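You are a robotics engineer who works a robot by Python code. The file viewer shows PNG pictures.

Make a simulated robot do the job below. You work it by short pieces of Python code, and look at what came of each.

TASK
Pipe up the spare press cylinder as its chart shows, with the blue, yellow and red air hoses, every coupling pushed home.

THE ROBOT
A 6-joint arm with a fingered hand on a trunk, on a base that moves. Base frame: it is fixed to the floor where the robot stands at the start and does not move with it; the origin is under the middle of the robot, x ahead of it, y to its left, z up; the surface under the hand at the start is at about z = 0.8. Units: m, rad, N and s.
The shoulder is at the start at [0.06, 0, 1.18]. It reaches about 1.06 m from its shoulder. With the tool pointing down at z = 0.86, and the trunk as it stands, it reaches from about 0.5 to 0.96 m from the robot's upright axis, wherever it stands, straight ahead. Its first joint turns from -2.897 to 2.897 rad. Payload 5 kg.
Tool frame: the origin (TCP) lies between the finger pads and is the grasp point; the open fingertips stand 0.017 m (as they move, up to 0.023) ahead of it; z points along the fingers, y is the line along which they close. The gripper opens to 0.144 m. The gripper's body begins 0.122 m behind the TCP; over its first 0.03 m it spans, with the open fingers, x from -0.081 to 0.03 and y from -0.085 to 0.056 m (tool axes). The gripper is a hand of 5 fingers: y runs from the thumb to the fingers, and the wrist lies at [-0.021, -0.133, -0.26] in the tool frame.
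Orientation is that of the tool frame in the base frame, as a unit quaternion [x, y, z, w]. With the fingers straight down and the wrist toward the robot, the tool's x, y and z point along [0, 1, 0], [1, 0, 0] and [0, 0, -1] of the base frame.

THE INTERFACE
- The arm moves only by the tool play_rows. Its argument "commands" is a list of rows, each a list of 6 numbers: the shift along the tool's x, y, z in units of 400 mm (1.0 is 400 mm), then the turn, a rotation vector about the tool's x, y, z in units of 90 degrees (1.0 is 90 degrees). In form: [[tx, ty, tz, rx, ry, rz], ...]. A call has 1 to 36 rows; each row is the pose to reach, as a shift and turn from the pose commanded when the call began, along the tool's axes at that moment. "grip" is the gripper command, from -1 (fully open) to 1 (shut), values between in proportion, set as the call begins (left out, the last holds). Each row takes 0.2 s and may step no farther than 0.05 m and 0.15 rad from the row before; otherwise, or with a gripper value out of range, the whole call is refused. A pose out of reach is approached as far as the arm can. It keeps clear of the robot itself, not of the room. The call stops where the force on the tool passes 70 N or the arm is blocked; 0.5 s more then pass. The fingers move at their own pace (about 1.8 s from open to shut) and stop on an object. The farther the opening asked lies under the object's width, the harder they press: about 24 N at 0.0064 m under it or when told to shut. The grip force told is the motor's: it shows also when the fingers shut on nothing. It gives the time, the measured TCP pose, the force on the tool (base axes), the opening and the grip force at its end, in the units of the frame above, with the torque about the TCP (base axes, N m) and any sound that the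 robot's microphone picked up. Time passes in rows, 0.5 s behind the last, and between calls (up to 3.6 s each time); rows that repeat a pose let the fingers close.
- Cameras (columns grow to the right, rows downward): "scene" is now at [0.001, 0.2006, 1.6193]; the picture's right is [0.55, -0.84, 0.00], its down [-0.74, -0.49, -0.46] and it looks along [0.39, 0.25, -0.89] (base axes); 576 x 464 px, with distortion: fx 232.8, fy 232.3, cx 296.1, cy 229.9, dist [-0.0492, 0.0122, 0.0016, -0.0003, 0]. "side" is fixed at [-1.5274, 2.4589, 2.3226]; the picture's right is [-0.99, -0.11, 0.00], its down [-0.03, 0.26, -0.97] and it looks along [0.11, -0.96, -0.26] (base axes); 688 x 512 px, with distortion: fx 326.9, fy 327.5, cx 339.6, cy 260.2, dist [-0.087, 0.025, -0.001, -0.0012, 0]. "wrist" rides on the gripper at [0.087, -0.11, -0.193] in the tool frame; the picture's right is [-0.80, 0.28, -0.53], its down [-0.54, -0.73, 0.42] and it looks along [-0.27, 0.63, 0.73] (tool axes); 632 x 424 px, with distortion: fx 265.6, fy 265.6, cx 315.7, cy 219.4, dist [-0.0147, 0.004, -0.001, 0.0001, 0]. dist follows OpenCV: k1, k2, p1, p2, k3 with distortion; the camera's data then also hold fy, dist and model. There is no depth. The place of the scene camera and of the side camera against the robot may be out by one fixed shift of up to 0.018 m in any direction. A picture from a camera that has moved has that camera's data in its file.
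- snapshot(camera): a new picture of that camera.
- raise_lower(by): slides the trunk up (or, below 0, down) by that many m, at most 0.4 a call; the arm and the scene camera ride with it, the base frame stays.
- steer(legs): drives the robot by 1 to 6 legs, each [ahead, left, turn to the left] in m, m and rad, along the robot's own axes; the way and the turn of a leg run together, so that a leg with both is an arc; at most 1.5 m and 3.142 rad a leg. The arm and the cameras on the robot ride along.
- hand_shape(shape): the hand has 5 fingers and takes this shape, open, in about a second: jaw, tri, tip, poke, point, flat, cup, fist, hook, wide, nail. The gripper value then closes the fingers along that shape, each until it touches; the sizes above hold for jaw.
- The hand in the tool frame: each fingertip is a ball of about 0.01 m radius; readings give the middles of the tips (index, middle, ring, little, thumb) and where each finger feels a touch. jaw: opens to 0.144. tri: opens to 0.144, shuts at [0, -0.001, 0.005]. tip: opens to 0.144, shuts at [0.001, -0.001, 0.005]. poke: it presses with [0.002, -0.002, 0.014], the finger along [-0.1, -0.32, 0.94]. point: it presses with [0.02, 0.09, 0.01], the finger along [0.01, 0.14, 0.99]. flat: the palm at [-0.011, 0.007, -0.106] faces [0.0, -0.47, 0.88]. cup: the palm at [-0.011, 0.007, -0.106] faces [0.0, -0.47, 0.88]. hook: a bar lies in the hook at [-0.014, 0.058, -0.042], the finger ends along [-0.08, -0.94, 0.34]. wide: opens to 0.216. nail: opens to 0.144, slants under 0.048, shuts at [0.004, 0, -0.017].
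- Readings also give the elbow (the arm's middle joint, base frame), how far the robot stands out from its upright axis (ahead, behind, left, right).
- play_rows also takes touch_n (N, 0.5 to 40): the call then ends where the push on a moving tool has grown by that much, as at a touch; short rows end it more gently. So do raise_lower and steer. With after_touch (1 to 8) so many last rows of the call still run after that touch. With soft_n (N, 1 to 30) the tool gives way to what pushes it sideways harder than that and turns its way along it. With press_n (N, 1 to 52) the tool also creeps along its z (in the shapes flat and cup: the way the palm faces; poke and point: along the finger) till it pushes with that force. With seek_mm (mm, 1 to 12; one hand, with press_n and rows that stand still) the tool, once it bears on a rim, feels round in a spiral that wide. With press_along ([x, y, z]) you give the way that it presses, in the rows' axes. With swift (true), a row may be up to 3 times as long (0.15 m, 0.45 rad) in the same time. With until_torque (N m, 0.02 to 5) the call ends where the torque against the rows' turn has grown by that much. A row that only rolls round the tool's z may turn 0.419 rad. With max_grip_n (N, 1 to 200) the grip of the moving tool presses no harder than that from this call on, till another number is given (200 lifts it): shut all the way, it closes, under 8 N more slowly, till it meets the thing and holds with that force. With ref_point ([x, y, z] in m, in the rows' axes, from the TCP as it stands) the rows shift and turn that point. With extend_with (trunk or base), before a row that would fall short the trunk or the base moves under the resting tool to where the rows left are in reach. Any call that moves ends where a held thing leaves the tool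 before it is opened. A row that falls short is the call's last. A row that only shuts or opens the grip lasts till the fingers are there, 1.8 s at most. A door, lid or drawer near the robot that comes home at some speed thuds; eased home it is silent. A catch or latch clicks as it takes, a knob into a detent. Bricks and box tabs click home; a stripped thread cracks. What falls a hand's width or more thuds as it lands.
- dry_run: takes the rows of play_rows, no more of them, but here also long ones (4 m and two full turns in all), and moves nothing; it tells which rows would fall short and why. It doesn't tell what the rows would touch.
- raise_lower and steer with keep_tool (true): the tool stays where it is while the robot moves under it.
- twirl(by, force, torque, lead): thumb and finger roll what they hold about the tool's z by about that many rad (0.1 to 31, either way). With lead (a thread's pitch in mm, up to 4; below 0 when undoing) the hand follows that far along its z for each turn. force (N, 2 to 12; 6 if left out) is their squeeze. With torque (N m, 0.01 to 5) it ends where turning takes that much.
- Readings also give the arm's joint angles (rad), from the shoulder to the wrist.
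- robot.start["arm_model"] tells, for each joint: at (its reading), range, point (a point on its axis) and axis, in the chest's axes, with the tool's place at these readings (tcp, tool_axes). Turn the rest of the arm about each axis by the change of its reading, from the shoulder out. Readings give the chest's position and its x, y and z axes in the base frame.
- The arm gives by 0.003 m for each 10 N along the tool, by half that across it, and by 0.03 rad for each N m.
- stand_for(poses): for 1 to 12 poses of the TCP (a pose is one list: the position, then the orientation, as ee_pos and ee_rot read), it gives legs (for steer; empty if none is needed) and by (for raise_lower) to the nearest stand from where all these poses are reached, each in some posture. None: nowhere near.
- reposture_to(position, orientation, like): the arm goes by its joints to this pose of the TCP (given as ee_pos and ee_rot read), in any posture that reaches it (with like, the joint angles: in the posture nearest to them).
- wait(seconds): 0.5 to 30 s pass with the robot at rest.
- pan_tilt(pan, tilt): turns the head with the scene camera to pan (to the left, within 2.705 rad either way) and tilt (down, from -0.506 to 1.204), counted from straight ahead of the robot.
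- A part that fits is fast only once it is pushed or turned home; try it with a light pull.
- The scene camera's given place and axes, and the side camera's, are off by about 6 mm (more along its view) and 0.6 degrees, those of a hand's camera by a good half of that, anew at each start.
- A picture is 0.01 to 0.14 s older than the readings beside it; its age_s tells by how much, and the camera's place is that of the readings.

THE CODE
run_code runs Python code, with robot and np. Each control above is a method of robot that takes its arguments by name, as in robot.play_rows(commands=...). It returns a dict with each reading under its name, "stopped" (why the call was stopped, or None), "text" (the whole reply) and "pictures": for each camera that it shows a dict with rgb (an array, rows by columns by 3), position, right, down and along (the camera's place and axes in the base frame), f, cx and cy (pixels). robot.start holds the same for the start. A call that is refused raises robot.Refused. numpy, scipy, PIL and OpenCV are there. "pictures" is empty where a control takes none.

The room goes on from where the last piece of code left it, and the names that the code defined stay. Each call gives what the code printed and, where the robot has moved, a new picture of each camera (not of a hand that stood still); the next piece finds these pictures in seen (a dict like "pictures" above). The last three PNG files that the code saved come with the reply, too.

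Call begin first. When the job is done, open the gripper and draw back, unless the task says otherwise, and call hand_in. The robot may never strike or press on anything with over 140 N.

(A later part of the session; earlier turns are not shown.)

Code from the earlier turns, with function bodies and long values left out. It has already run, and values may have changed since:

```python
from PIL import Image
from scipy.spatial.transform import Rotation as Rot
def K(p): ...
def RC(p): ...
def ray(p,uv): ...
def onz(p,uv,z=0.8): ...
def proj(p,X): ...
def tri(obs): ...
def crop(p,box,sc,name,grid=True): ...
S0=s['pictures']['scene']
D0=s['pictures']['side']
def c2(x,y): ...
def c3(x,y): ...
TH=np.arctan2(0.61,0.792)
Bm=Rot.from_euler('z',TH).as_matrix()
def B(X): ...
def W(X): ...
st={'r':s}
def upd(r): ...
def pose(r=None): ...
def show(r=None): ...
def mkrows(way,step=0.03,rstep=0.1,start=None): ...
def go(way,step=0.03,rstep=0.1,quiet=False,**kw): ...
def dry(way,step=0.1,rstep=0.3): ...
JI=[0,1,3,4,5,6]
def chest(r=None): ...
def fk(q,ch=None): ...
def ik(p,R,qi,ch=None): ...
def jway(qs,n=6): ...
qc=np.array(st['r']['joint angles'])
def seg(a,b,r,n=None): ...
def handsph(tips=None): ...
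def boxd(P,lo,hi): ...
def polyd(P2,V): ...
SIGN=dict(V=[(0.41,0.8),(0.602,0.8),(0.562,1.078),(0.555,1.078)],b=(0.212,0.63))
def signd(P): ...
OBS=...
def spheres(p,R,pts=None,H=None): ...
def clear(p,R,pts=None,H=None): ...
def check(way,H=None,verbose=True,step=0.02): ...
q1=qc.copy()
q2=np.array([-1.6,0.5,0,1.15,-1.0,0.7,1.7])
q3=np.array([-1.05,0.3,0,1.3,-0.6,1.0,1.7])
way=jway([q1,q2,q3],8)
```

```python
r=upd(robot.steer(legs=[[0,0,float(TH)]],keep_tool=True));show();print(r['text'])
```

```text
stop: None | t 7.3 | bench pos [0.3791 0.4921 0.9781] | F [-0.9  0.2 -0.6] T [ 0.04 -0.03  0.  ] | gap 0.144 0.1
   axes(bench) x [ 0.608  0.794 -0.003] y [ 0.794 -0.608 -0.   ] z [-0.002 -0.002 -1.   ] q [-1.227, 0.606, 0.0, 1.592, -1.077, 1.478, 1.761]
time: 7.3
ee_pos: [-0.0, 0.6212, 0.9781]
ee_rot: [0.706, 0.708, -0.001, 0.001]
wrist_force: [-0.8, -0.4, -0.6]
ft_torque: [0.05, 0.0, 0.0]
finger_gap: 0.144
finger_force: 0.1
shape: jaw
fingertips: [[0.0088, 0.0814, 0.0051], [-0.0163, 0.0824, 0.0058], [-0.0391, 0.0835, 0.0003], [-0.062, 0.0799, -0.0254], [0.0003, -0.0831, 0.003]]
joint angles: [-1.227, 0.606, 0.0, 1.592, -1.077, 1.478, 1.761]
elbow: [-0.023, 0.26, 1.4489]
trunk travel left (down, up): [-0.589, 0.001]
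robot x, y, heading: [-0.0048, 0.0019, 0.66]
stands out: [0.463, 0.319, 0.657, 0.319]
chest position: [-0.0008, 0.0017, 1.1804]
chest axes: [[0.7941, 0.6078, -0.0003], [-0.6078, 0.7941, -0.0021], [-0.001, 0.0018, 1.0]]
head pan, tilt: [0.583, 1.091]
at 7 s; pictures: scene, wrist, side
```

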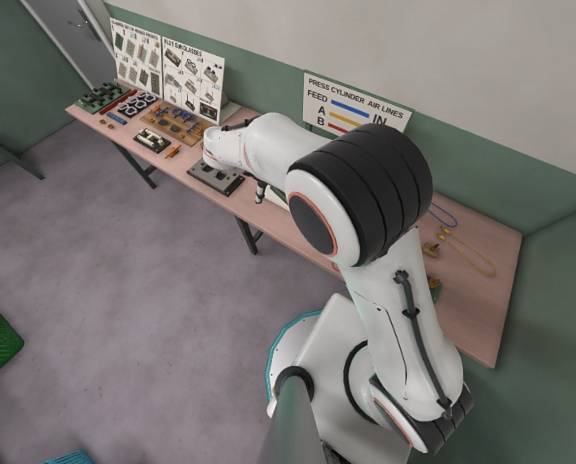

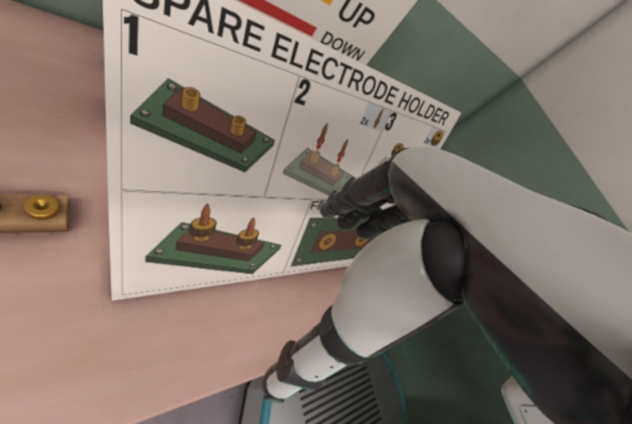

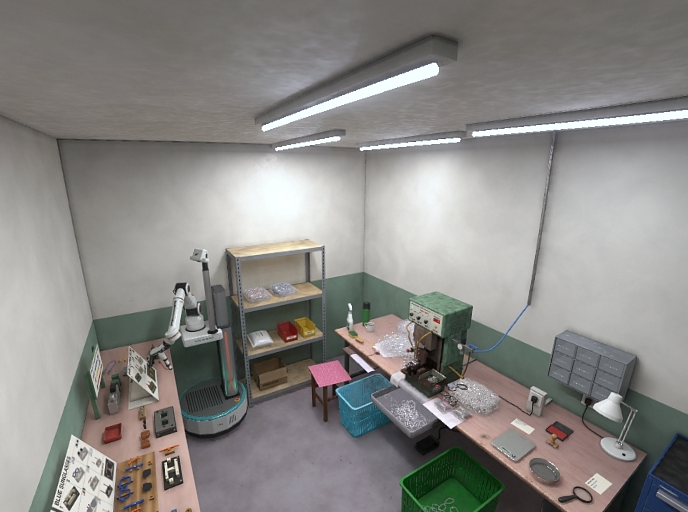

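```python
p,R=pose();w=seen['wrist']
CT=R.T@(w['position']-p);CR=R.T@RC(w);print(CT,CR.T)
def campose(cb,tb,roll):
    c=W(cb);z=W(tb)-c;z/=np.linalg.norm(z)
    ref=W([0,-1,0]) if abs(B(z)[1])<0.6 else np.cross(z,[0,0,1.])
    x=ref-z*(ref@z);x/=np.linalg.norm(x);y=np.cross(z,x)
    Rc=np.array([x,y,z]).T@Rot.from_euler('z',roll).as_matrix()
    Rt=Rc@CR.T
    return c-Rt@CT,Rt
def scan(cb,tb):
    qc=np.array(st['r']['joint angles'])
    for roll in np.arange(-3,3.2,0.4):
        p_,R_=campose(cb,tb,roll);q,e=ik(p_,R_,qc)
        c=clear(p_,R_,fk(q)[2]);k=min(c,key=c.get)
        print(round(roll,1),B(p_).round(2),'e',round(e,3),q.round(2),k,round(c[k],3),'rot',round(Rot.from_matrix(pose()[1].T@R_).magnitude(),2))
scan((0.65,0.45,1.36),(0.68,0.45,0.85))
```

```text
[ 0.0857 -0.1091 -0.1931] [[-0.7963  0.2846 -0.5338]
 [-0.5428 -0.7257  0.4227]
 [-0.267   0.6263  0.7324]]
-3.0 [0.71 0.44 1.13] e 0.086 [-0.72  1.18  0.    0.21 -0.95  2.22 -2.56] chart -0.008 rot 3.13
-2.6 [0.7  0.42 1.13] e 0.093 [-0.66  1.18  0.    0.21 -0.85  2.24 -2.19] chart -0.009 rot 2.76
-2.2 [0.69 0.41 1.13] e 0.088 [-0.6   1.17  0.    0.21 -0.74  2.24 -1.81] chart -0.03 rot 2.39
-1.8 [0.67 0.4  1.13] e 0.069 [-0.55  1.17  0.    0.21 -0.64  2.22 -1.42] chart -0.035 rot 2.02
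-1.4 [0.65 0.4  1.13] e 0.04 [-0.51  1.17  0.    0.21 -0.55  2.19 -1.03] chart -0.034 rot 1.66
-1.0 [0.63 0.41 1.13] e 0.006 [-0.49  1.17  0.    0.21 -0.5   2.15 -0.63] chart -0.028 rot 1.32
-0.6 [0.62 0.43 1.13] e 0.0 [-0.5   0.81  0.    0.85 -0.24  1.62 -0.05] chart -0.001 rot 1.02
-0.2 [0.61 0.44 1.12] e 0.0 [-0.53  0.64  0.    1.14 -0.18  1.35  0.47] chart 0.025 rot 0.79
0.2 [0.62 0.46 1.12] e 0.0 [-0.6   0.55  0.    1.29 -0.23  1.18  1.02] chart 0.04 rot 0.73
0.6 [0.63 0.48 1.13] e 0.0 [-0.67  0.53  0.    1.33 -0.38  1.13  1.58] sign 0.035 rot 0.85
1.0 [0.64 0.49 1.13] e 0.0 [-0.75  0.58  0.    1.25 -0.55  1.22  2.08] sign 0.015 rot 1.11
1.4 [0.66 0.5  1.13] e 0.0 [-0.8   0.7   0.    1.06 -0.7   1.43  2.46] sign 0.005 rot 1.43
1.8 [0.68 0.5  1.13] e 0.0 [-0.83  0.91  0.    0.71 -0.86  1.75  2.7 ] sign 0.007 rot 1.78
2.2 [0.7  0.49 1.13] e 0.017 [-0.82  1.19  0.    0.21 -1.06  2.14  2.81] chart -0.009 rot 2.14
2.6 [0.71 0.47 1.13] e 0.051 [-0.79  1.28  0.    0.04 -1.15  2.32  3.  ] chart -0.008 rot 2.51
3.0 [0.71 0.45 1.13] e 0.102 [-0.75  1.26  0.    0.03 -1.32  2.63  3.  ] chart -0.008 rot 2.88
at 7 s; pictures: none, as the robot has not moved
```

```python
p,R=pose()
pv,Rv=campose((0.65,0.45,1.42),(0.68,0.45,0.85),0.2)
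way=[(p+W([-0.01,0,0.12]),R),(W([0.42,0.48,1.2]),Rv),(pv,Rv)]
mn,e,q=check(way);d=dry(way,0.05,0.15);print(d['text'])
if min(mn.values())>0.025 and 'every row' in d['text']:
    go(way)
    crop(st['r']['pictures']['wrist'] if 'wrist' in st['r']['pictures'] else robot.snapshot(camera='wrist')['pictures']['wrist'],(150,80,500,340),4,'a.png')
```

```text
min clear {'sign': 0.041, 'chart': 0.042} ikerr 0.0 q end [-0.6   0.53  0.    1.17 -0.29  1.35  0.97]
every row is in reach
fingertips at the last pose, as now bent (base frame): [[0.267, 0.757, 1.137], [0.264, 0.734, 1.128], [0.266, 0.711, 1.125], [0.276, 0.681, 1.139], [0.135, 0.735, 1.232]]
stop: None | t 12.4 | bench pos [0.6135 0.4624 1.1862] | F [-0.5 -0.3  0.4] T [ 0.04 -0.   -0.01] | gap 0.1437 0.0
   axes(bench) x [0.676 0.672 0.303] y [ 0.686 -0.423 -0.592] z [-0.269  0.608 -0.747] q [-0.592, 0.513, 0.0, 1.187, -0.288, 1.347, 0.967]
at 12 s; pictures: scene, wrist, side, a.png
```

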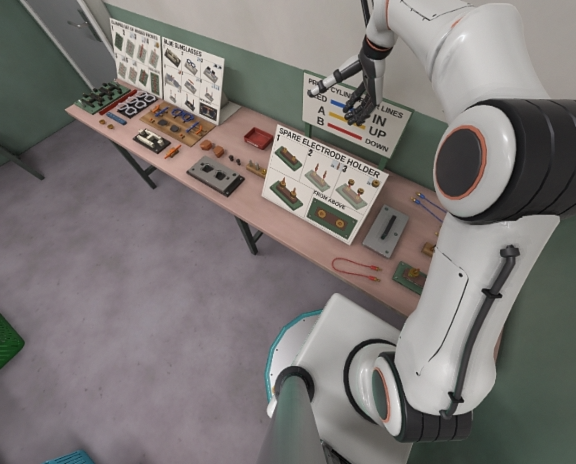

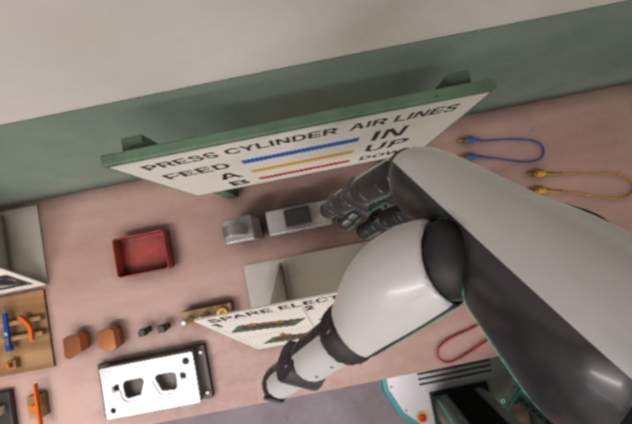

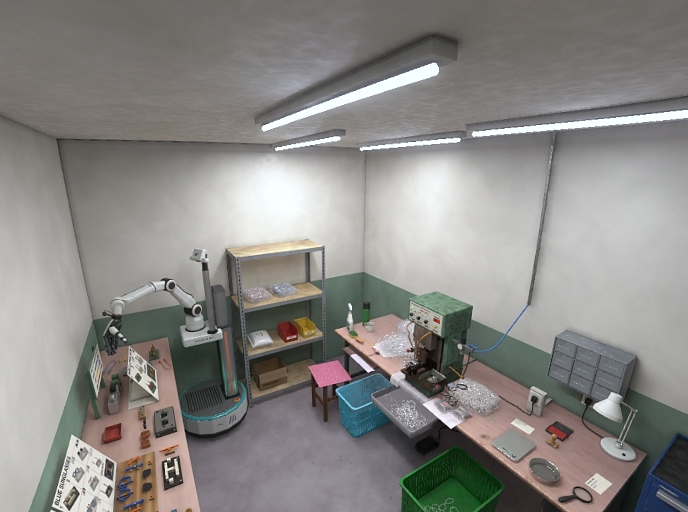

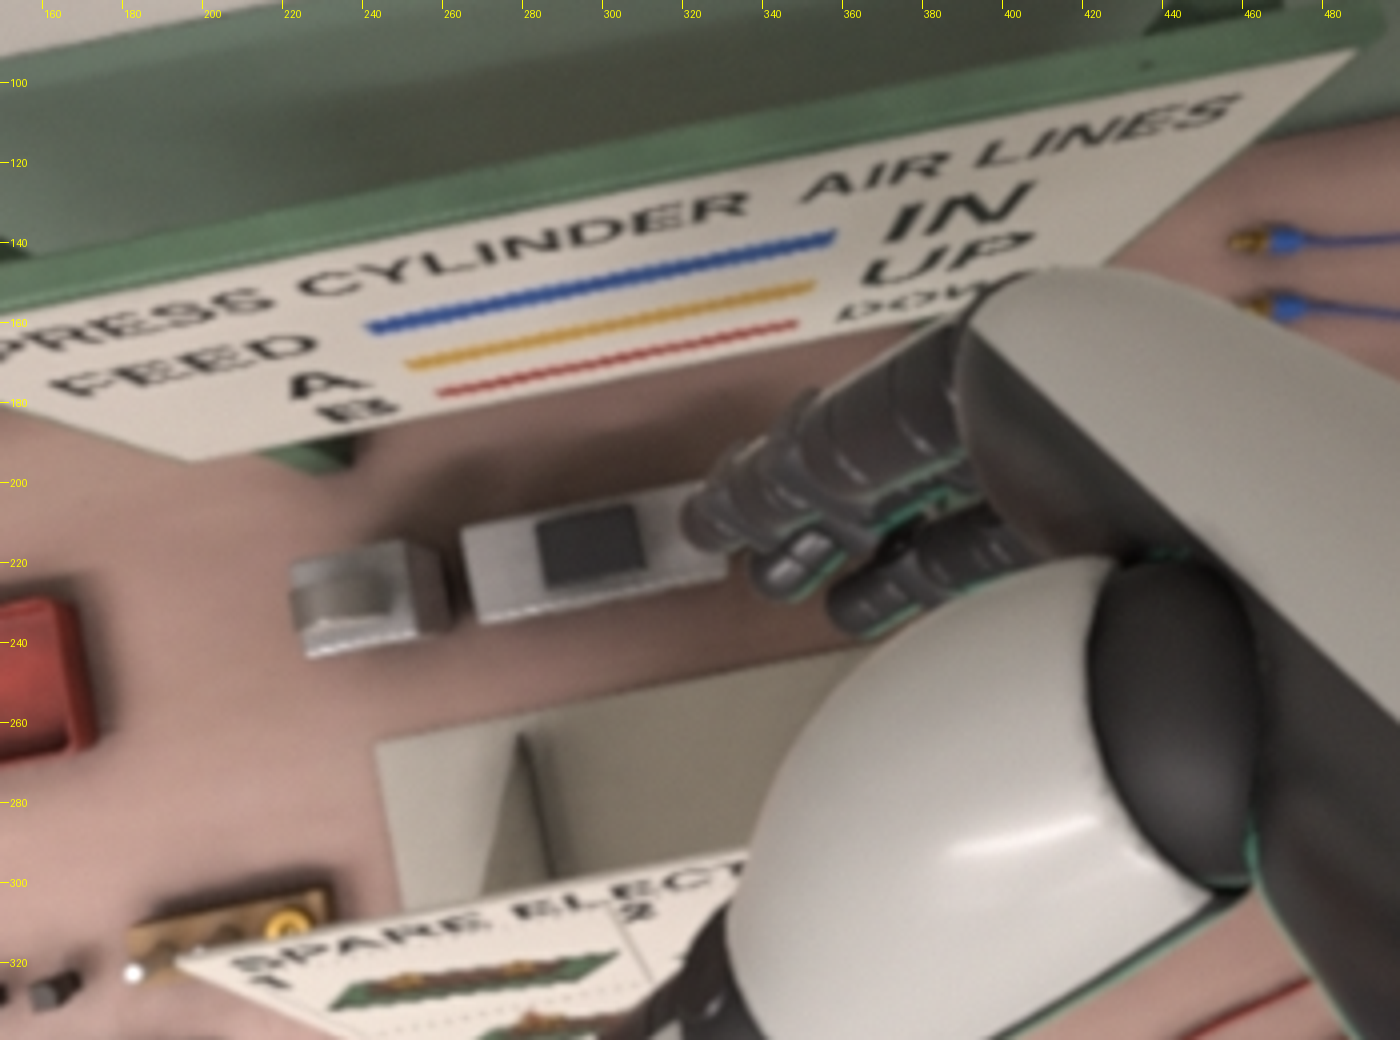

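```python
V={}
V['top1']=seen['wrist']
def scan(cb,tb,rolls=np.arange(-3,3.2,0.4),minc=-1):
    qc=np.array(st['r']['joint angles'])
    for roll in rolls:
        p_,R_=campose(cb,tb,roll);q,e=ik(p_,R_,qc)
        c=clear(p_,R_,fk(q)[2]);k=min(c,key=c.get)
        if e<0.003 and c[k]>minc: print(round(roll,1),B(p_).round(2),'e',round(e,3),q.round(2),k,round(c[k],3),'rot',round(Rot.from_matrix(pose()[1].T@R_).magnitude(),2))
print('a');scan((0.6,0.02,1.08),(0.66,0.35,0.85))
print('b');scan((0.58,0.12,1.16),(0.66,0.25,0.85))
print('c');scan((0.58,0.3,1.36),(0.66,0.2,0.85))
```

```text
a
-3.0 [0.65 0.23 0.99] e 0.0 [-0.11  0.45  0.    2.14  1.41  0.78  1.09] sign -0.05 rot 1.91
-2.6 [0.67 0.23 0.98] e 0.0 [-0.13  0.45  0.    2.02  1.11  0.76  1.81] sign -0.046 rot 2.24
-2.2 [0.68 0.22 0.97] e 0.0 [-0.13  0.51  0.    1.86  0.82  0.88  2.41] sign -0.013 rot 2.59
-1.8 [0.68 0.2  0.95] e 0.0 [-0.1   0.62  0.    1.69  0.63  1.06  2.86] sign 0.004 rot 2.94
-1.4 [0.68 0.19 0.94] e 0.0 [-0.07  0.74  0.    1.52 -1.91 -1.25  0.76] sign 0.021 rot 2.99
-1.0 [0.67 0.19 0.92] e 0.0 [-0.02  0.86  0.    1.38  0.49  1.42 -2.78] chart 0.03 rot 2.63
-0.6 [0.65 0.18 0.91] e 0.0 [ 0.02  0.96  0.    1.3   0.5   1.55 -2.5 ] chart 0.007 rot 2.28
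-0.2 [0.64 0.18 0.91] e 0.0 [ 0.06  1.02  0.    1.29  0.56  1.62 -2.23] chart 0.009 rot 1.94
0.2 [0.62 0.18 0.91] e 0.0 [ 0.1   1.05  0.    1.36  0.66  1.63 -1.97] chart 0.032 rot 1.62
0.6 [0.6  0.19 0.92] e 0.0 [ 0.13  1.03  0.    1.49  0.79  1.6  -1.72] chart 0.05 rot 1.33
1.0 [0.59 0.2  0.93] e 0.0 [ 0.14  0.99  0.    1.65  0.94  1.54 -1.46] sign 0.032 rot 1.1
1.4 [0.59 0.21 0.94] e 0.0 [ 0.14  0.92  0.    1.83  1.11  1.46 -1.18] sign 0.006 rot 0.97
1.8 [0.59 0.23 0.96] e 0.0 [ 0.11  0.82  0.    1.99  1.29  1.36 -0.86] sign -0.016 rot 0.99
2.2 [0.6  0.23 0.97] e 0.0 [ 0.05  0.7   0.    2.12  1.45  1.22 -0.48] sign -0.023 rot 1.14
2.6 [0.62 0.24 0.98] e 0.0 [-0.01  0.58  0.    2.19  1.56  1.05  0.01] sign -0.036 rot 1.38
3.0 [0.64 0.24 0.99] e 0.0 [-0.08  0.49  0.    2.19  1.54  0.87  0.6 ] sign -0.046 rot 1.68
b
-2.6 [0.68 0.18 0.95] e 0.0 [-0.29  0.69  0.    1.44 -0.06  1.1  -2.22] sign 0.027 rot 2.85
-2.2 [0.66 0.17 0.94] e 0.0 [-0.22  0.74  0.    1.38  0.03  1.19 -2.  ] chart 0.011 rot 2.46
-1.8 [0.65 0.16 0.94] e 0.0 [-0.14  0.76  0.    1.39  0.15  1.21 -1.77] chart -0.001 rot 2.07
-1.4 [0.63 0.16 0.93] e 0.0 [-0.08  0.75  0.    1.48  0.31  1.17 -1.54] chart 0.023 rot 1.68
-1.0 [0.61 0.17 0.93] e 0.0 [-0.03  0.71  0.    1.61  0.5   1.08 -1.31] chart 0.045 rot 1.3
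-0.6 [0.59 0.18 0.93] e 0.0 [ 0.    0.65  0.    1.77  0.72  0.97 -1.1 ] sign 0.047 rot 0.94
-0.2 [0.59 0.2  0.94] e 0.0 [ 0.01  0.58  0.    1.94  0.97  0.84 -0.89] sign 0.005 rot 0.61
0.2 [0.59 0.22 0.94] e 0.0 [-0.03  0.51  0.    2.09  1.26  0.7  -0.69] sign -0.021 rot 0.43
0.6 [0.59 0.24 0.95] e 0.0 [-0.11  0.44  0.    2.2   1.56  0.55 -0.45] sign -0.032 rot 0.56
1.0 [0.61 0.25 0.96] e 0.0 [-0.22  0.39  0.    2.25  1.82  0.37 -0.12] sign -0.031 rot 0.87
1.4 [0.62 0.25 0.97] e 0.0 [-0.33  0.36  0.    2.22  1.81  0.16  0.47] sign -0.022 rot 1.23
1.8 [0.64 0.25 0.97] e 0.0 [-0.41  0.36  0.    2.13  0.13  0.14  2.62] sign -0.043 rot 1.61
c
-2.6 [0.65 0.23 1.15] e 0.0 [-0.56  0.96  0.    0.6  -1.12  2.31 -2.29] chart 0.04 rot 2.79
-2.2 [0.64 0.21 1.15] e 0.0 [-0.49  0.93  0.    0.62 -1.    2.28 -1.93] chart 0.018 rot 2.4
-1.8 [0.62 0.21 1.14] e 0.0 [-0.43  0.81  0.    0.8  -0.8   2.1  -1.46] chart 0.01 rot 2.0
-1.4 [0.6  0.21 1.14] e 0.0 [-0.38  0.66  0.    1.03 -0.61  1.87 -1.  ] chart 0.008 rot 1.6
-1.0 [0.58 0.22 1.14] e 0.0 [-0.35  0.51  0.    1.27 -0.45  1.62 -0.54] chart 0.036 rot 1.21
-0.6 [0.57 0.23 1.13] e 0.0 [-0.34  0.36  0.    1.49 -0.35  1.39 -0.08] chart 0.065 rot 0.82
-0.2 [0.57 0.25 1.13] e 0.0 [-0.38  0.24  0.    1.67 -0.32  1.19  0.43] sign 0.054 rot 0.45
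0.2 [0.57 0.27 1.12] e 0.0 [-0.44  0.15  0.    1.81 -0.39  1.04  0.99] sign 0.034 rot 0.22
0.6 [0.58 0.29 1.12] e 0.0 [-0.54  0.13  0.    1.87 -0.56  0.99  1.61] sign 0.014 rot 0.46
1.0 [0.59 0.3  1.12] e 0.0 [-0.64  0.17  0.    1.85 -0.75  1.05  2.17] sign -0.001 rot 0.84
1.4 [0.61 0.3  1.12] e 0.0 [-0.71  0.26  0.    1.75 -0.88  1.2   2.63] sign -0.009 rot 1.23
1.8 [0.63 0.3  1.13] e 0.0 [-0.74  0.39  0.    1.59 -0.96  1.39  2.97] sign -0.009 rot 1.62
at 12 s; pictures: none, as the robot has not moved
```

```python
def safe_go(way,H=None,minc=0.02,ignore=(),**kw):
    mn,e,q=check(way,H);d=dry(way,0.05,0.15)
    m=min(v for k,v in mn.items() if k not in ignore)
    if m>minc and 'every row' in d['text']:
        return go(way,**kw)
    print('NOT MOVED',d['text'][:400]);return None
def snap(c='wrist'):
    r=robot.snapshot(camera=c);return r['pictures'][c]
pa,Ra=campose((0.58,0.12,1.38),(0.64,0.12,0.85),-0.5)
pv,Rv=campose((0.55,0.10,1.18),(0.64,0.17,0.85),-0.5)
safe_go([(pa+[0,0,0.03],Ra),(pv,Rv)])
V['r1']=snap();crop(V['r1'],(100,20,400,280),5,'a.png')
```

```text
min clear {'sign': 0.067, 'chart': 0.044, 'legR': 0.127, 'bench': 0.084} ikerr 0.0 q end [ 0.05  0.48  0.    1.94  0.6   0.81 -0.88]
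stop: None | t 17.6 | bench pos [0.5666 0.1275 0.9441] | F [-0.6  0.7  0.6] T [-0.01 -0.    0.01] | gap 0.1437 0.0
   axes(bench) x [-0.024  0.888  0.46 ] y [ 0.903  0.216 -0.37 ] z [-0.428  0.407 -0.807] q [0.051, 0.475, 0.0, 1.943, 0.6, 0.808, -0.873]
at 18 s; pictures: scene, wrist, side, a.png
```

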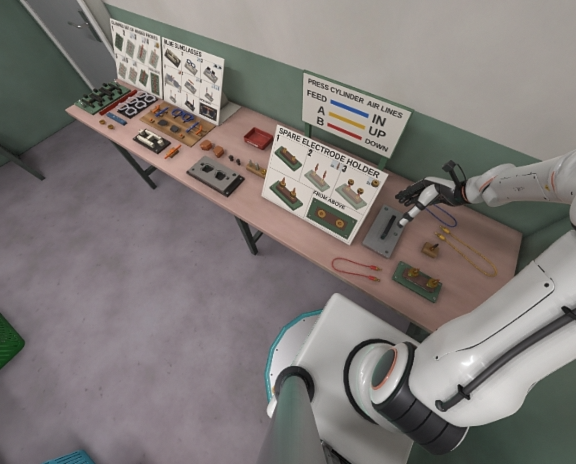

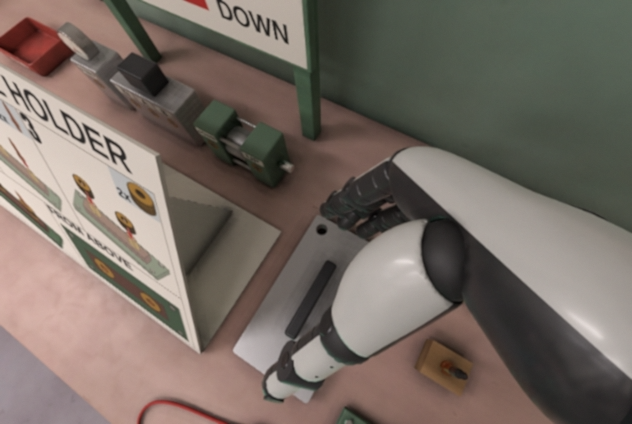

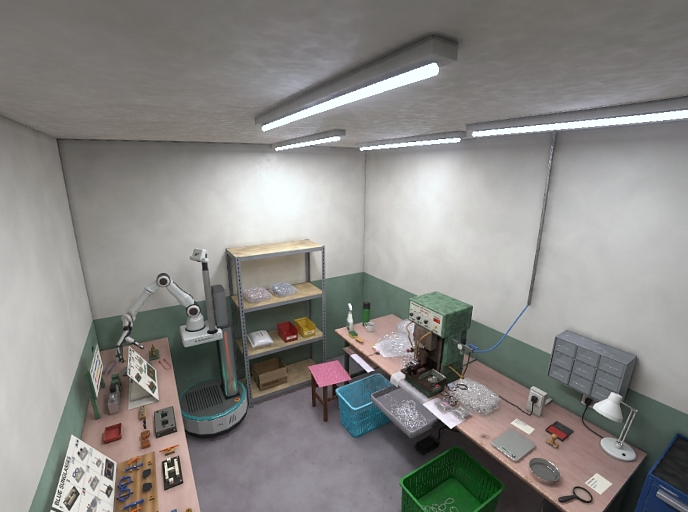

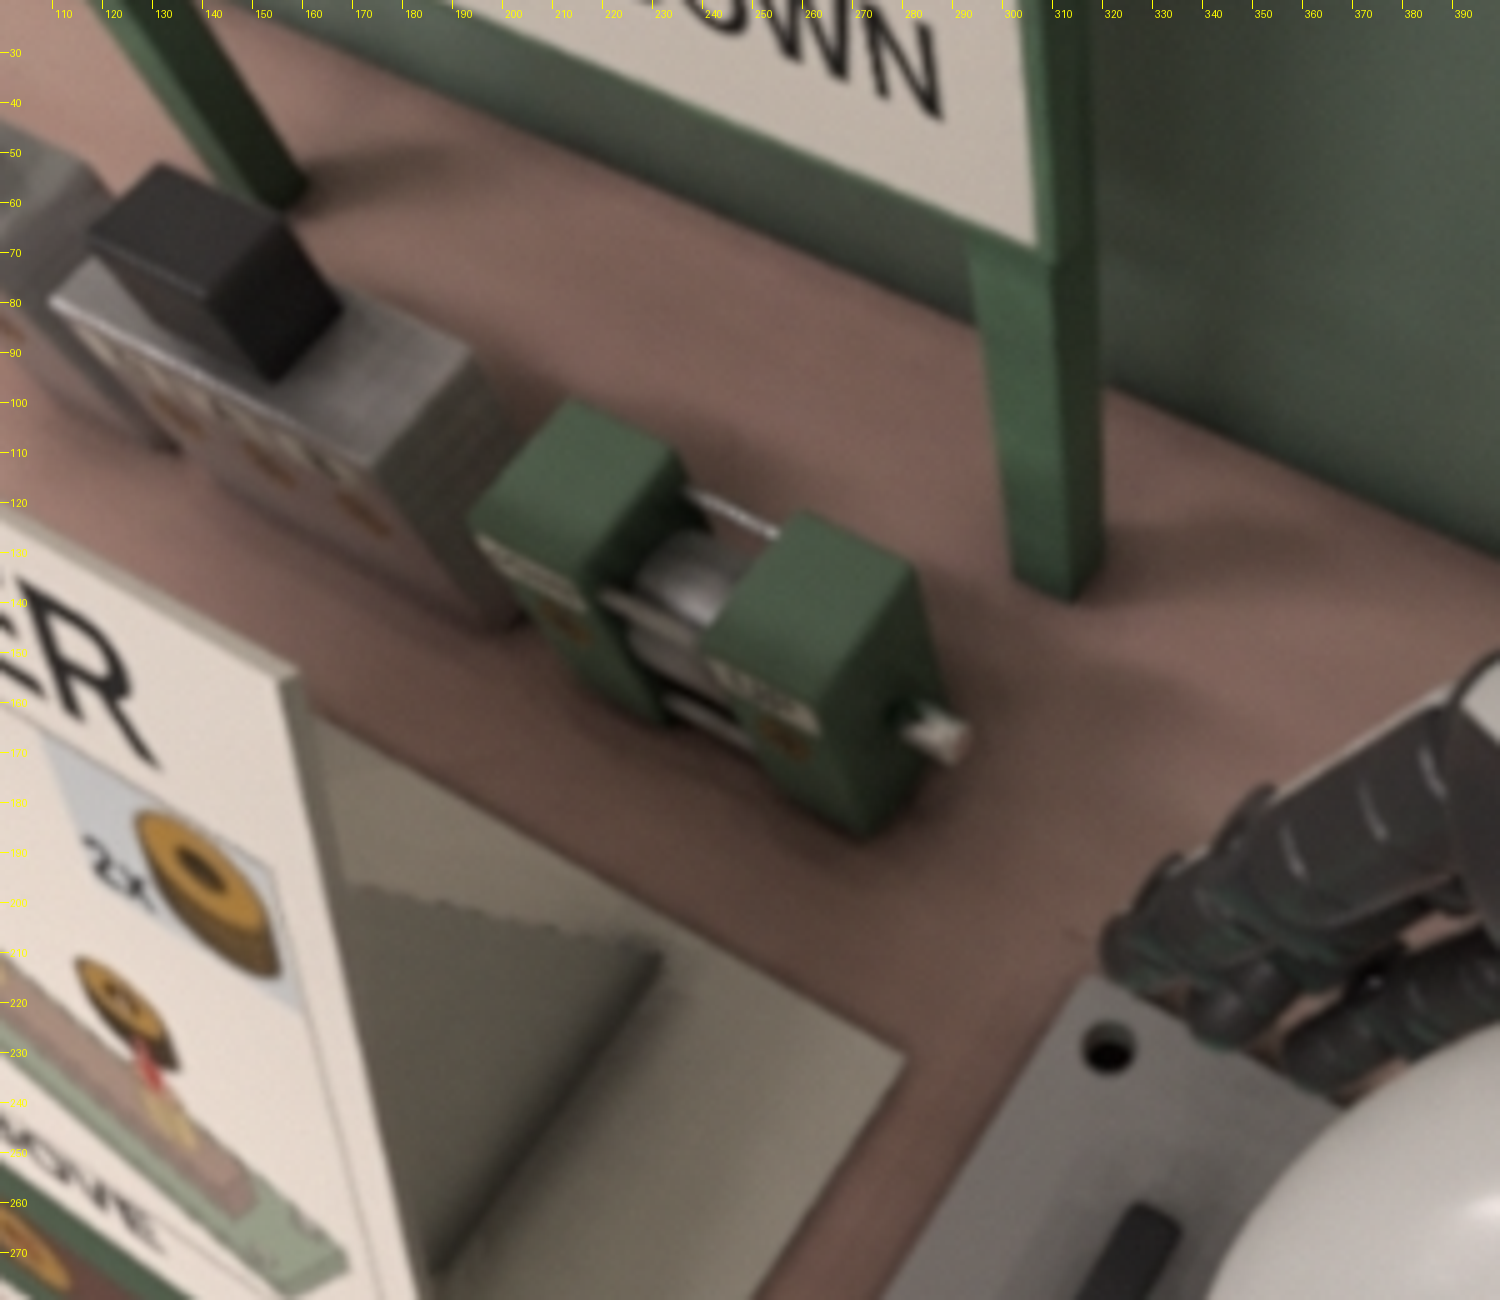

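```python
T1=V['top1'];R1=V['r1']
def tb(name,obs):
    X,e=tri(obs);print(name,B(X).round(4),e);return B(X)
tb('valve top FL',[(T1,(269.5,235.5)),(R1,(109.5,79.5))])
tb('knob top FL',[(T1,(286,226.5)),(R1,(117,66.5))])
tb('knob top FR',[(T1,(311,222)),(R1,(140.5,79))])
tb('knob top BL',[(T1,(283.3,209)),(R1,(131.5,52))])
for n,uv in dict(base_BR=(281,230),ribend=(232,211),cyl_FR_bottom=(272,187),valve_FR_bot=(198,146.5),leg=(314,140),sign_FR=(201,352),reg_FR=(135,111)).items():
    print(n,B(onz(R1,uv,0.8)))
for n,uv in dict(base_BL=(243.5,265),ribend=(280,262.5),reg_FR=(262,237),leg=(233,198)).items():
    print(n,B(onz(T1,uv,0.8)))
S1=seen['scene']
crop(S1,(380,140,540,260),8,'a.png')
crop(R1,(40,10,300,200),6,'b.png')
tb('sign top R',[(S0,c2(662,346)),(R1,(158,155.5))])
tb('sign top L',[(S0,c2(97,384)),(T1,(193.5,319))])
tb('chart top R',[(S0,c2(603,76)),(T1,(488.5,92))])
tb('chart bot R',[(S0,c2(636,260)),(R1,(307,69))])
tb('chart bot L',[(S0,c2(212,289)),(T1,(197,194.5))])
```

```text
valve top FL [0.665  0.5493 0.8824] [array([ 0.1, -1.1]), array([-1.4,  0.8])]
knob top FL [0.6746 0.5092 0.9141] [array([ 0.1, -1.1]), array([-1.4,  0.9])]
knob top FR [0.6731 0.4607 0.9159] [array([ 0.1, -0.9]), array([-1.1,  0.7])]
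knob top BL [0.7064 0.5084 0.9147] [array([0., 0.]), array([-0., -0.])]
base_BR [0.6116 0.2169 0.8   ]
ribend [0.5994 0.3    0.8   ]
cyl_FR_bottom [0.6643 0.2681 0.8   ]
valve_FR_bot [0.6655 0.4215 0.8   ]
leg [0.7721 0.2542 0.8   ]
sign_FR [0.4174 0.2181 0.8   ]
reg_FR [0.6683 0.5736 0.8   ]
base_BL [0.6095 0.638  0.8   ]
ribend [0.5986 0.5532 0.8   ]
reg_FR [0.6651 0.5832 0.8   ]
leg [0.7689 0.6334 0.8   ]
sign top R [0.5696 0.2181 1.0595] [array([-0.1, -0.2]), array([0.3, 1.3])]
sign top L [0.567  0.6411 1.0605] [array([0.7, 0. ]), array([-1.3,  0.8])]
chart top R [0.7555 0.2505 1.1549] [array([-0.1,  0.2]), array([ 0.7, -0.8])]
chart bot R [0.7685 0.2541 0.9427] [array([ 0., -0.]), array([0., 0.])]
chart bot L [0.7577 0.6534 0.952 ] [array([ 0.7, -0.1]), array([-1.2,  0.7])]
at 18 s; pictures: a.png, b.png
```

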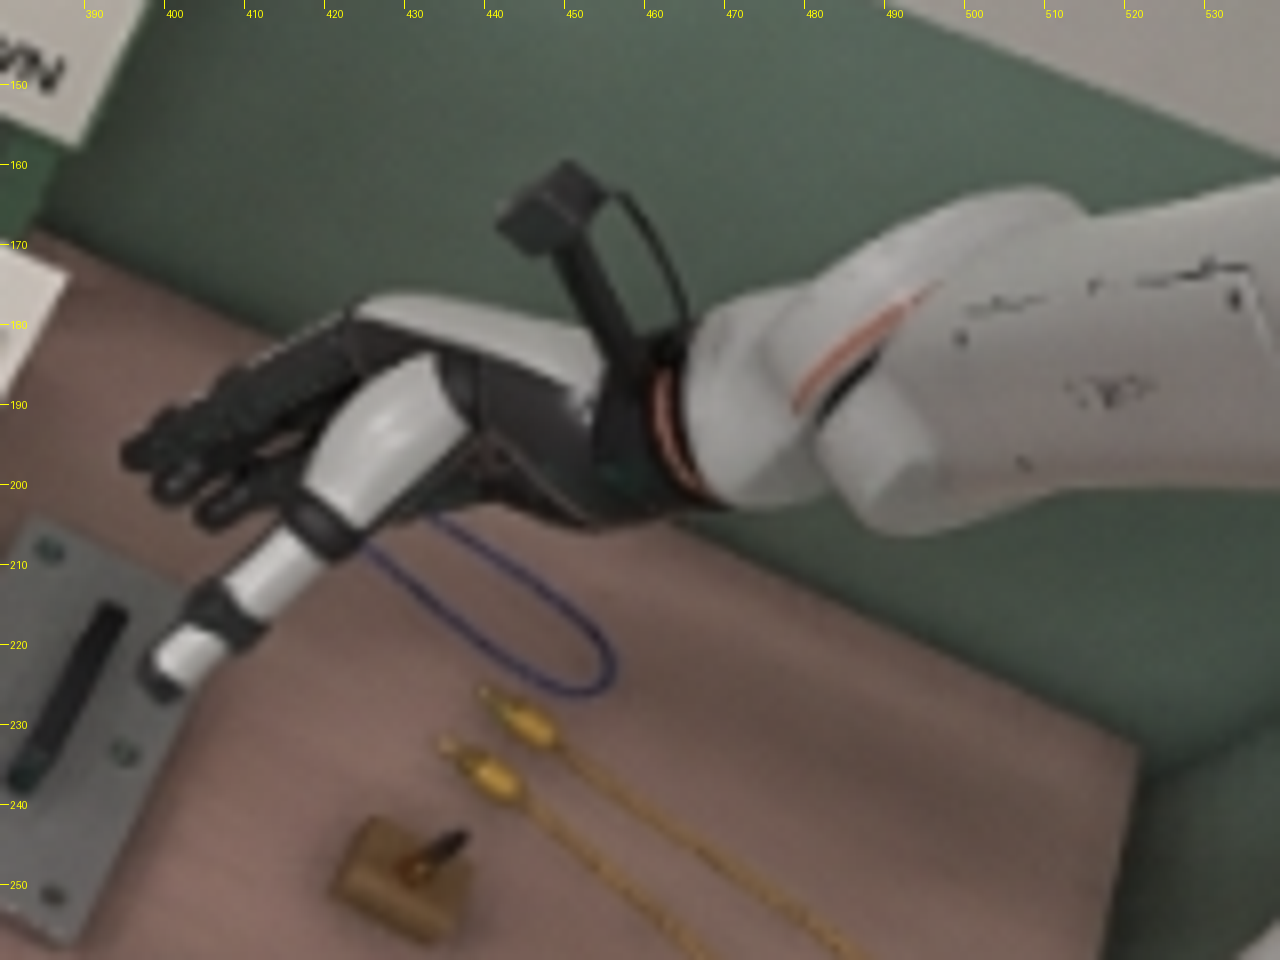

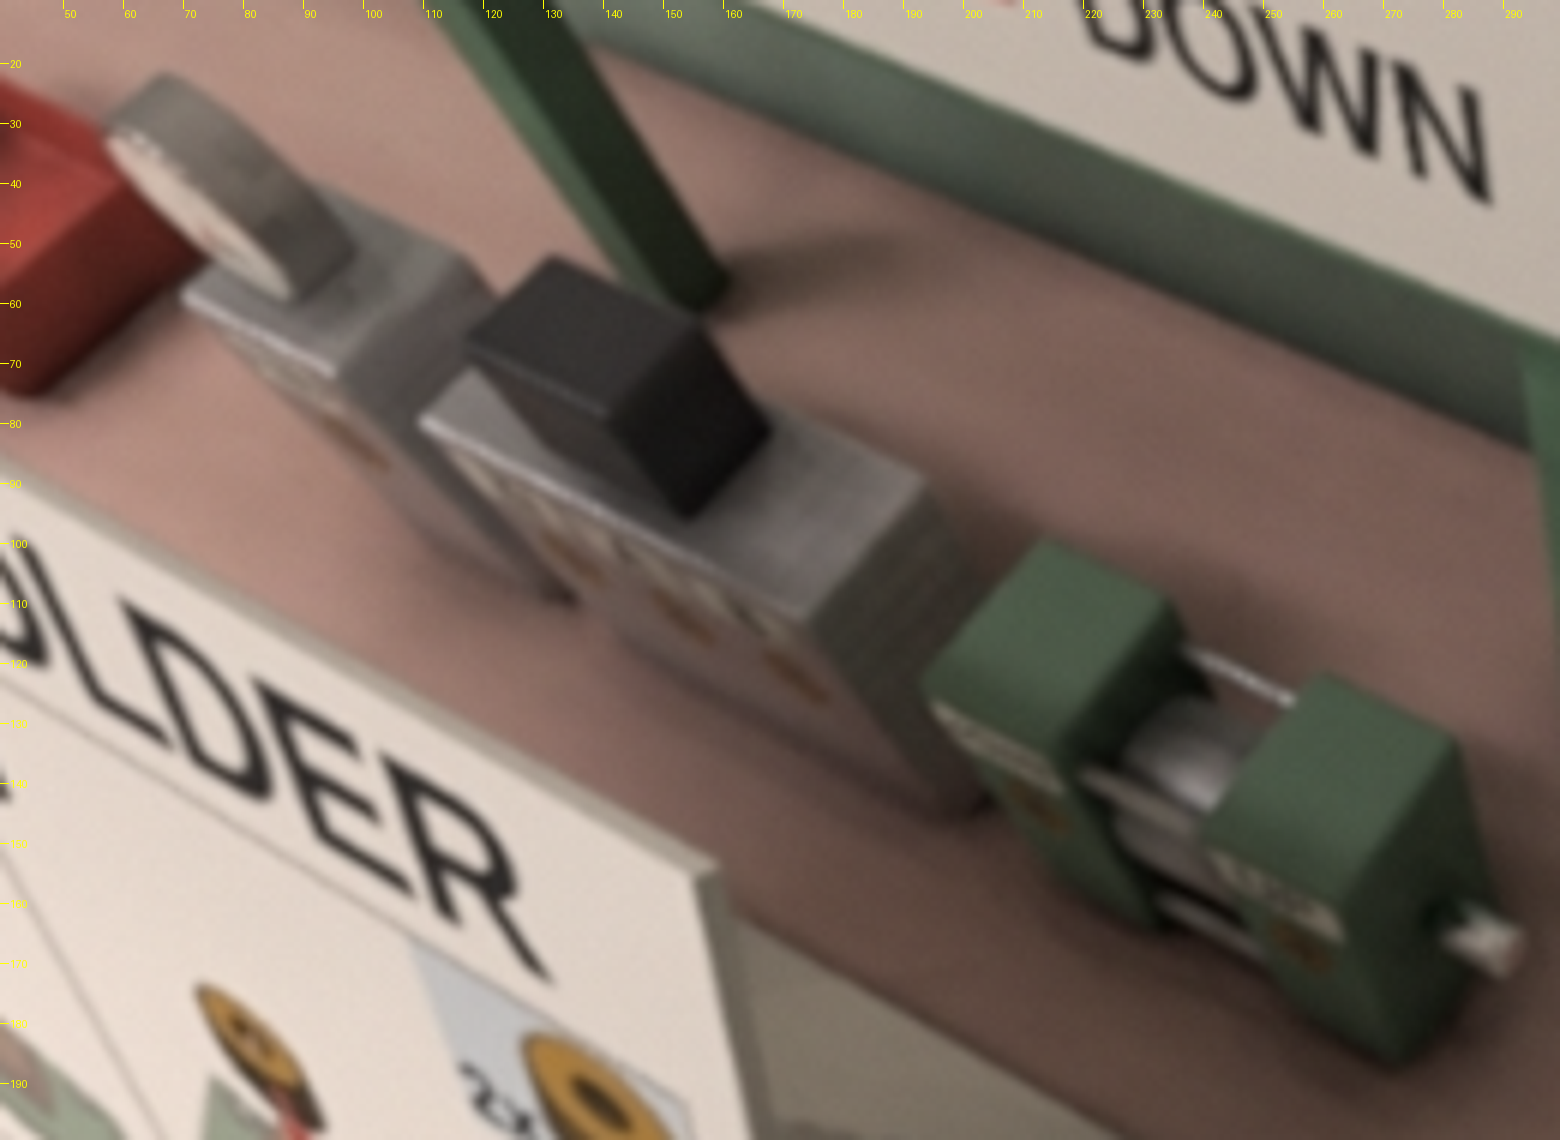

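```python
SIGN['V']=[(0.413,0.8),(0.60,0.8),(0.574,1.064),(0.563,1.066)];SIGN['b']=(0.215,0.642)
OBS['chart']=lambda P:boxd(P,(0.754,0.245,0.945),(0.795,0.657,1.165))
OBS['legR']=lambda P:boxd(P,(0.768,0.25,0.8),(0.795,0.278,0.96))
OBS['legL']=lambda P:boxd(P,(0.765,0.628,0.8),(0.795,0.657,0.96))
p,R=pose()
safe_go([(p+W([0,-0.04,0.06]),R)])
def hold(n=1,**kw):
    r=upd(robot.play_rows(commands=[[0]*6]*n,**kw));return r
TIPS={};ims=[]
for sh in ('tip','tri'):
    upd(robot.hand_shape(shape=sh));TIPS[sh,-1]=st['r']['fingertips'];print(sh,st['r']['fingertips'])
    for g in (0.3,0.6,0.83):
        r=hold(4,grip=g);TIPS[sh,g]=r['fingertips'];print(sh,g,r['finger_gap'],r['fingertips'])
    ims.append((snap()['rgb'],snap('scene')['rgb']))
    hold(2,grip=-1)
Image.fromarray(np.concatenate([i[0] for i in ims],1)).save('a.png')
Image.fromarray(np.concatenate([i[1][100:260,390:576] for i in ims],1)).resize((372*4,640),Image.BICUBIC).save('b.png')
```

```text
min clear {'sign': 0.075, 'chart': 0.139, 'bench': 0.099} ikerr 0.0 q end [ 0.12  0.37  0.    1.92  0.45  0.96 -0.84]
stop: None | t 18.7 | bench pos [0.5681 0.087  1.0041] | F [0.5 0.2 0.7] T [0.   0.04 0.03] | gap 0.1437 0.0
   axes(bench) x [-0.028  0.888  0.458] y [ 0.905  0.217 -0.367] z [-0.426  0.404 -0.81 ] q [0.129, 0.377, 0.0, 1.909, 0.449, 0.965, -0.843]
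tip [[0.0019, 0.082, 0.0038], [-0.0128, -0.0046, -0.0629], [-0.0356, -0.0106, -0.0752], [-0.0519, -0.0136, -0.0801], [0.0003, -0.0831, 0.003]]
tip 0.3 0.0502 [[-0.0007, 0.0342, 0.0047], [-0.0114, -0.0056, -0.0671], [-0.0345, -0.0099, -0.0791], [-0.0512, -0.0111, -0.0878], [0.0002, -0.0354, 0.0042]]
tip 0.6 0.0255 [[0.0004, 0.0224, 0.0058], [-0.0121, -0.0053, -0.0665], [-0.0345, -0.0099, -0.0791], [-0.0521, -0.0116, -0.0892], [-0.0003, -0.0249, 0.0042]]
tip 0.83 0.0117 [[0.0011, 0.0162, 0.0059], [-0.0121, -0.0053, -0.0665], [-0.0348, -0.0107, -0.0779], [-0.0518, -0.0108, -0.0865], [0.0, -0.0172, 0.004]]
tri [[0.0116, 0.0802, 0.0045], [-0.0128, 0.0779, 0.0062], [-0.0348, -0.0107, -0.0779], [-0.0518, -0.0108, -0.0865], [0.0003, -0.0834, 0.0028]]
tri 0.3 0.0502 [[0.012, 0.0351, 0.0053], [-0.0131, 0.0355, 0.0055], [-0.0348, -0.0107, -0.0779], [-0.0517, -0.0099, -0.0877], [0.0001, -0.0364, 0.004]]
tri 0.6 0.0282 [[0.0119, 0.0244, 0.0054], [-0.0128, 0.0251, 0.0058], [-0.0348, -0.0107, -0.0779], [-0.0505, -0.012, -0.0874], [-0.0001, -0.0261, 0.0041]]
tri 0.83 0.0135 [[0.0122, 0.016, 0.0067], [-0.0129, 0.0157, 0.0058], [-0.0348, -0.0107, -0.0779], [-0.0519, -0.0116, -0.0868], [0.0007, -0.0169, 0.0044]]
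at 43 s; pictures: scene, wrist, side, a.png, b.png
```

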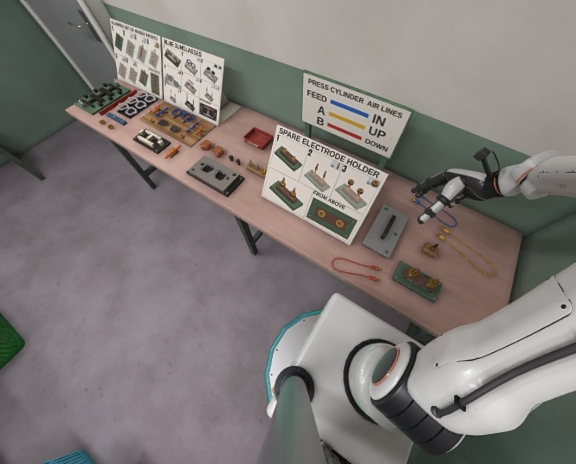

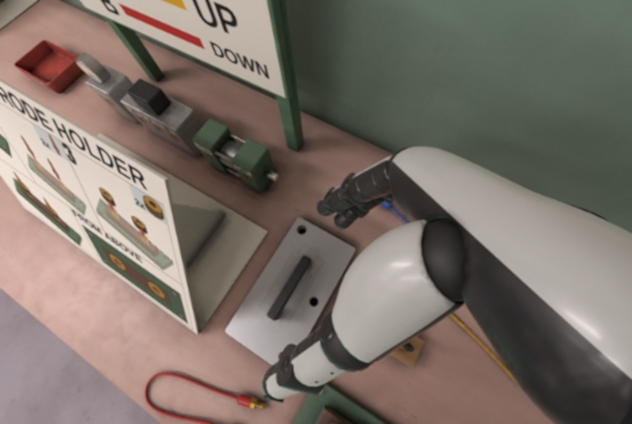

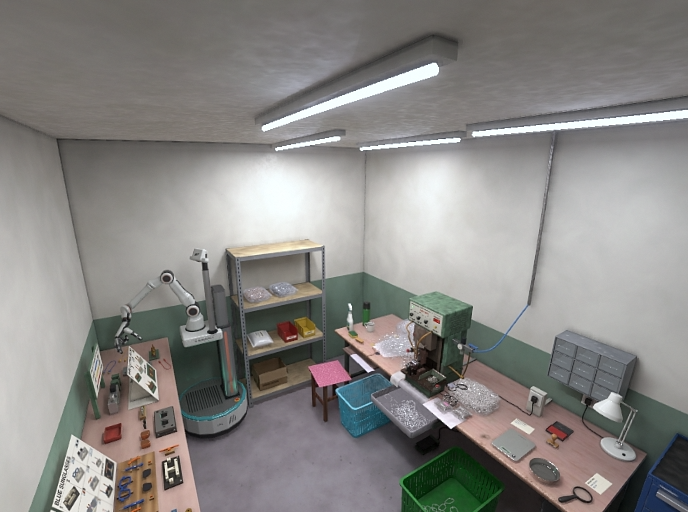

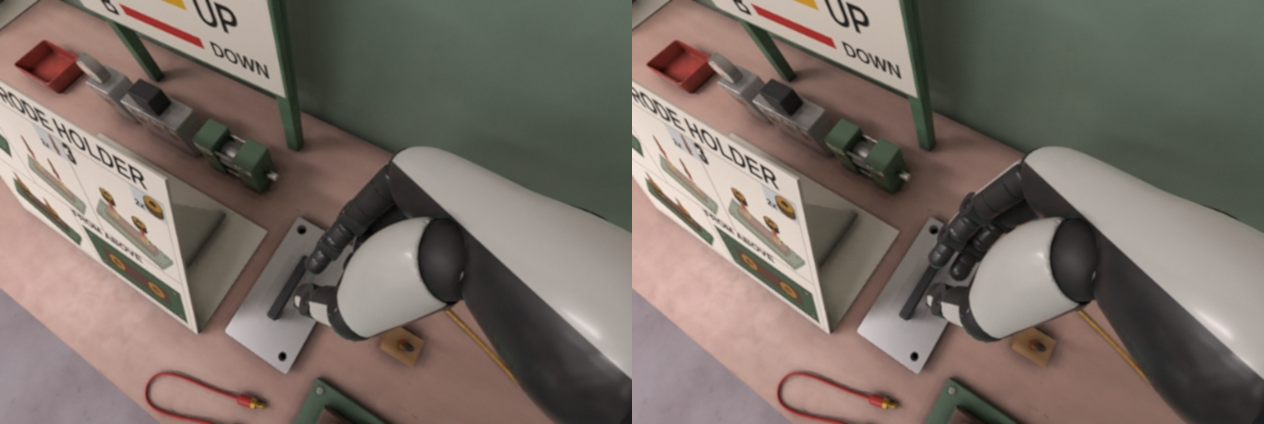

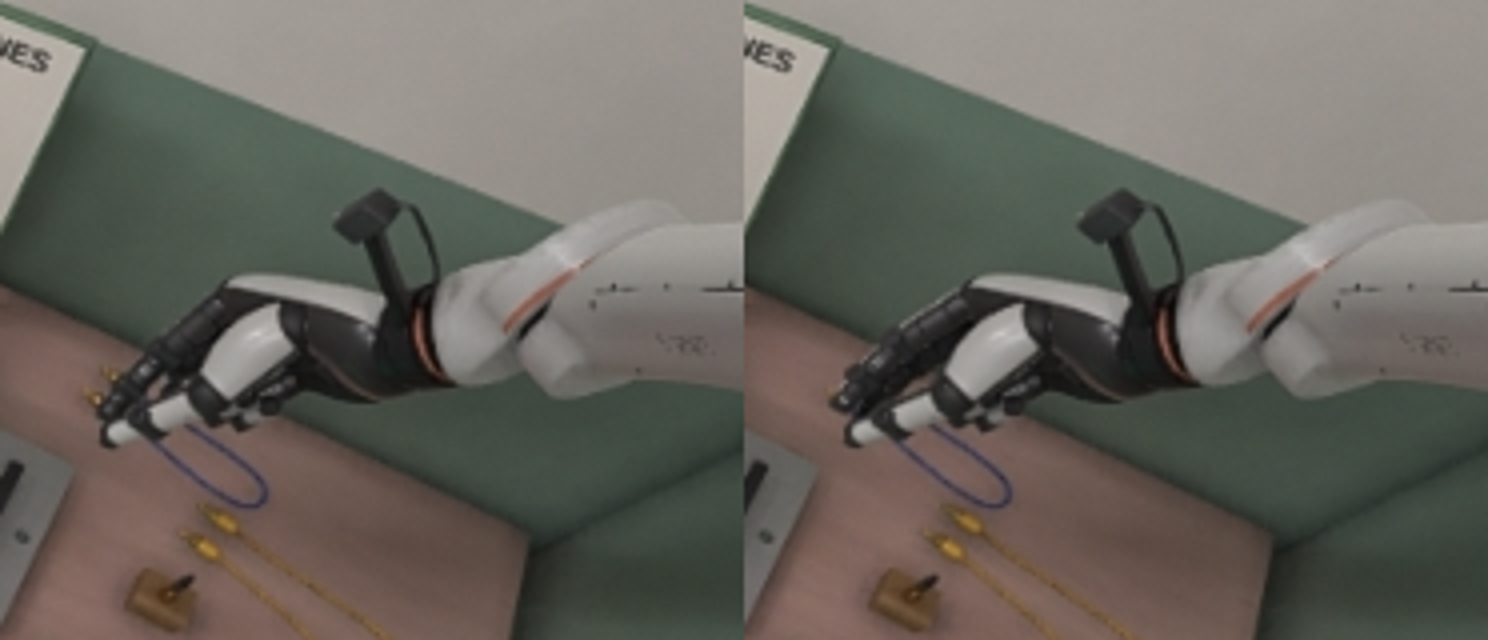

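```python
def Rb(y,z):
    z=np.array(z,float);z/=np.linalg.norm(z);y=np.array(y,float);y-=z*(y@z);y/=np.linalg.norm(y)
    return Bm@np.array([np.cross(y,z),y,z]).T
upd(robot.hand_shape(shape='tip'));hold(4,grip=0.0)
nb=np.array([0.867,0,-0.498]);dn=np.array([-0.498,0,-0.867])
Rt=Rb(nb,0.65*np.array([0,1,0])+0.76*dn)
pt=W([0.533,0.238,1.0])
way=[(pt-Rt[:,2]*0.07,Rt)]
safe_go(way)
check([(pt,Rt)])
```

```text
min clear {'sign': 0.014, 'chart': 0.126} ikerr 0.0 q end [-0.02  0.28  0.    2.    0.58  0.91 -0.39]
NOT MOVED every row is in reach
fingertips at the last pose, as now bent (base frame): [[0.352, 0.519, 1.02], [0.371, 0.461, 1.085], [0.381, 0.438, 1.083], [0.39, 0.421, 1.079], [0.291, 0.47, 1.068]]
min clear {'sign': -0.024, 'chart': 0.133} ikerr 0.0 q end [-0.13  0.31  0.    2.1   0.76  0.74 -0.43]
at 48 s; pictures: scene, wrist, side
```

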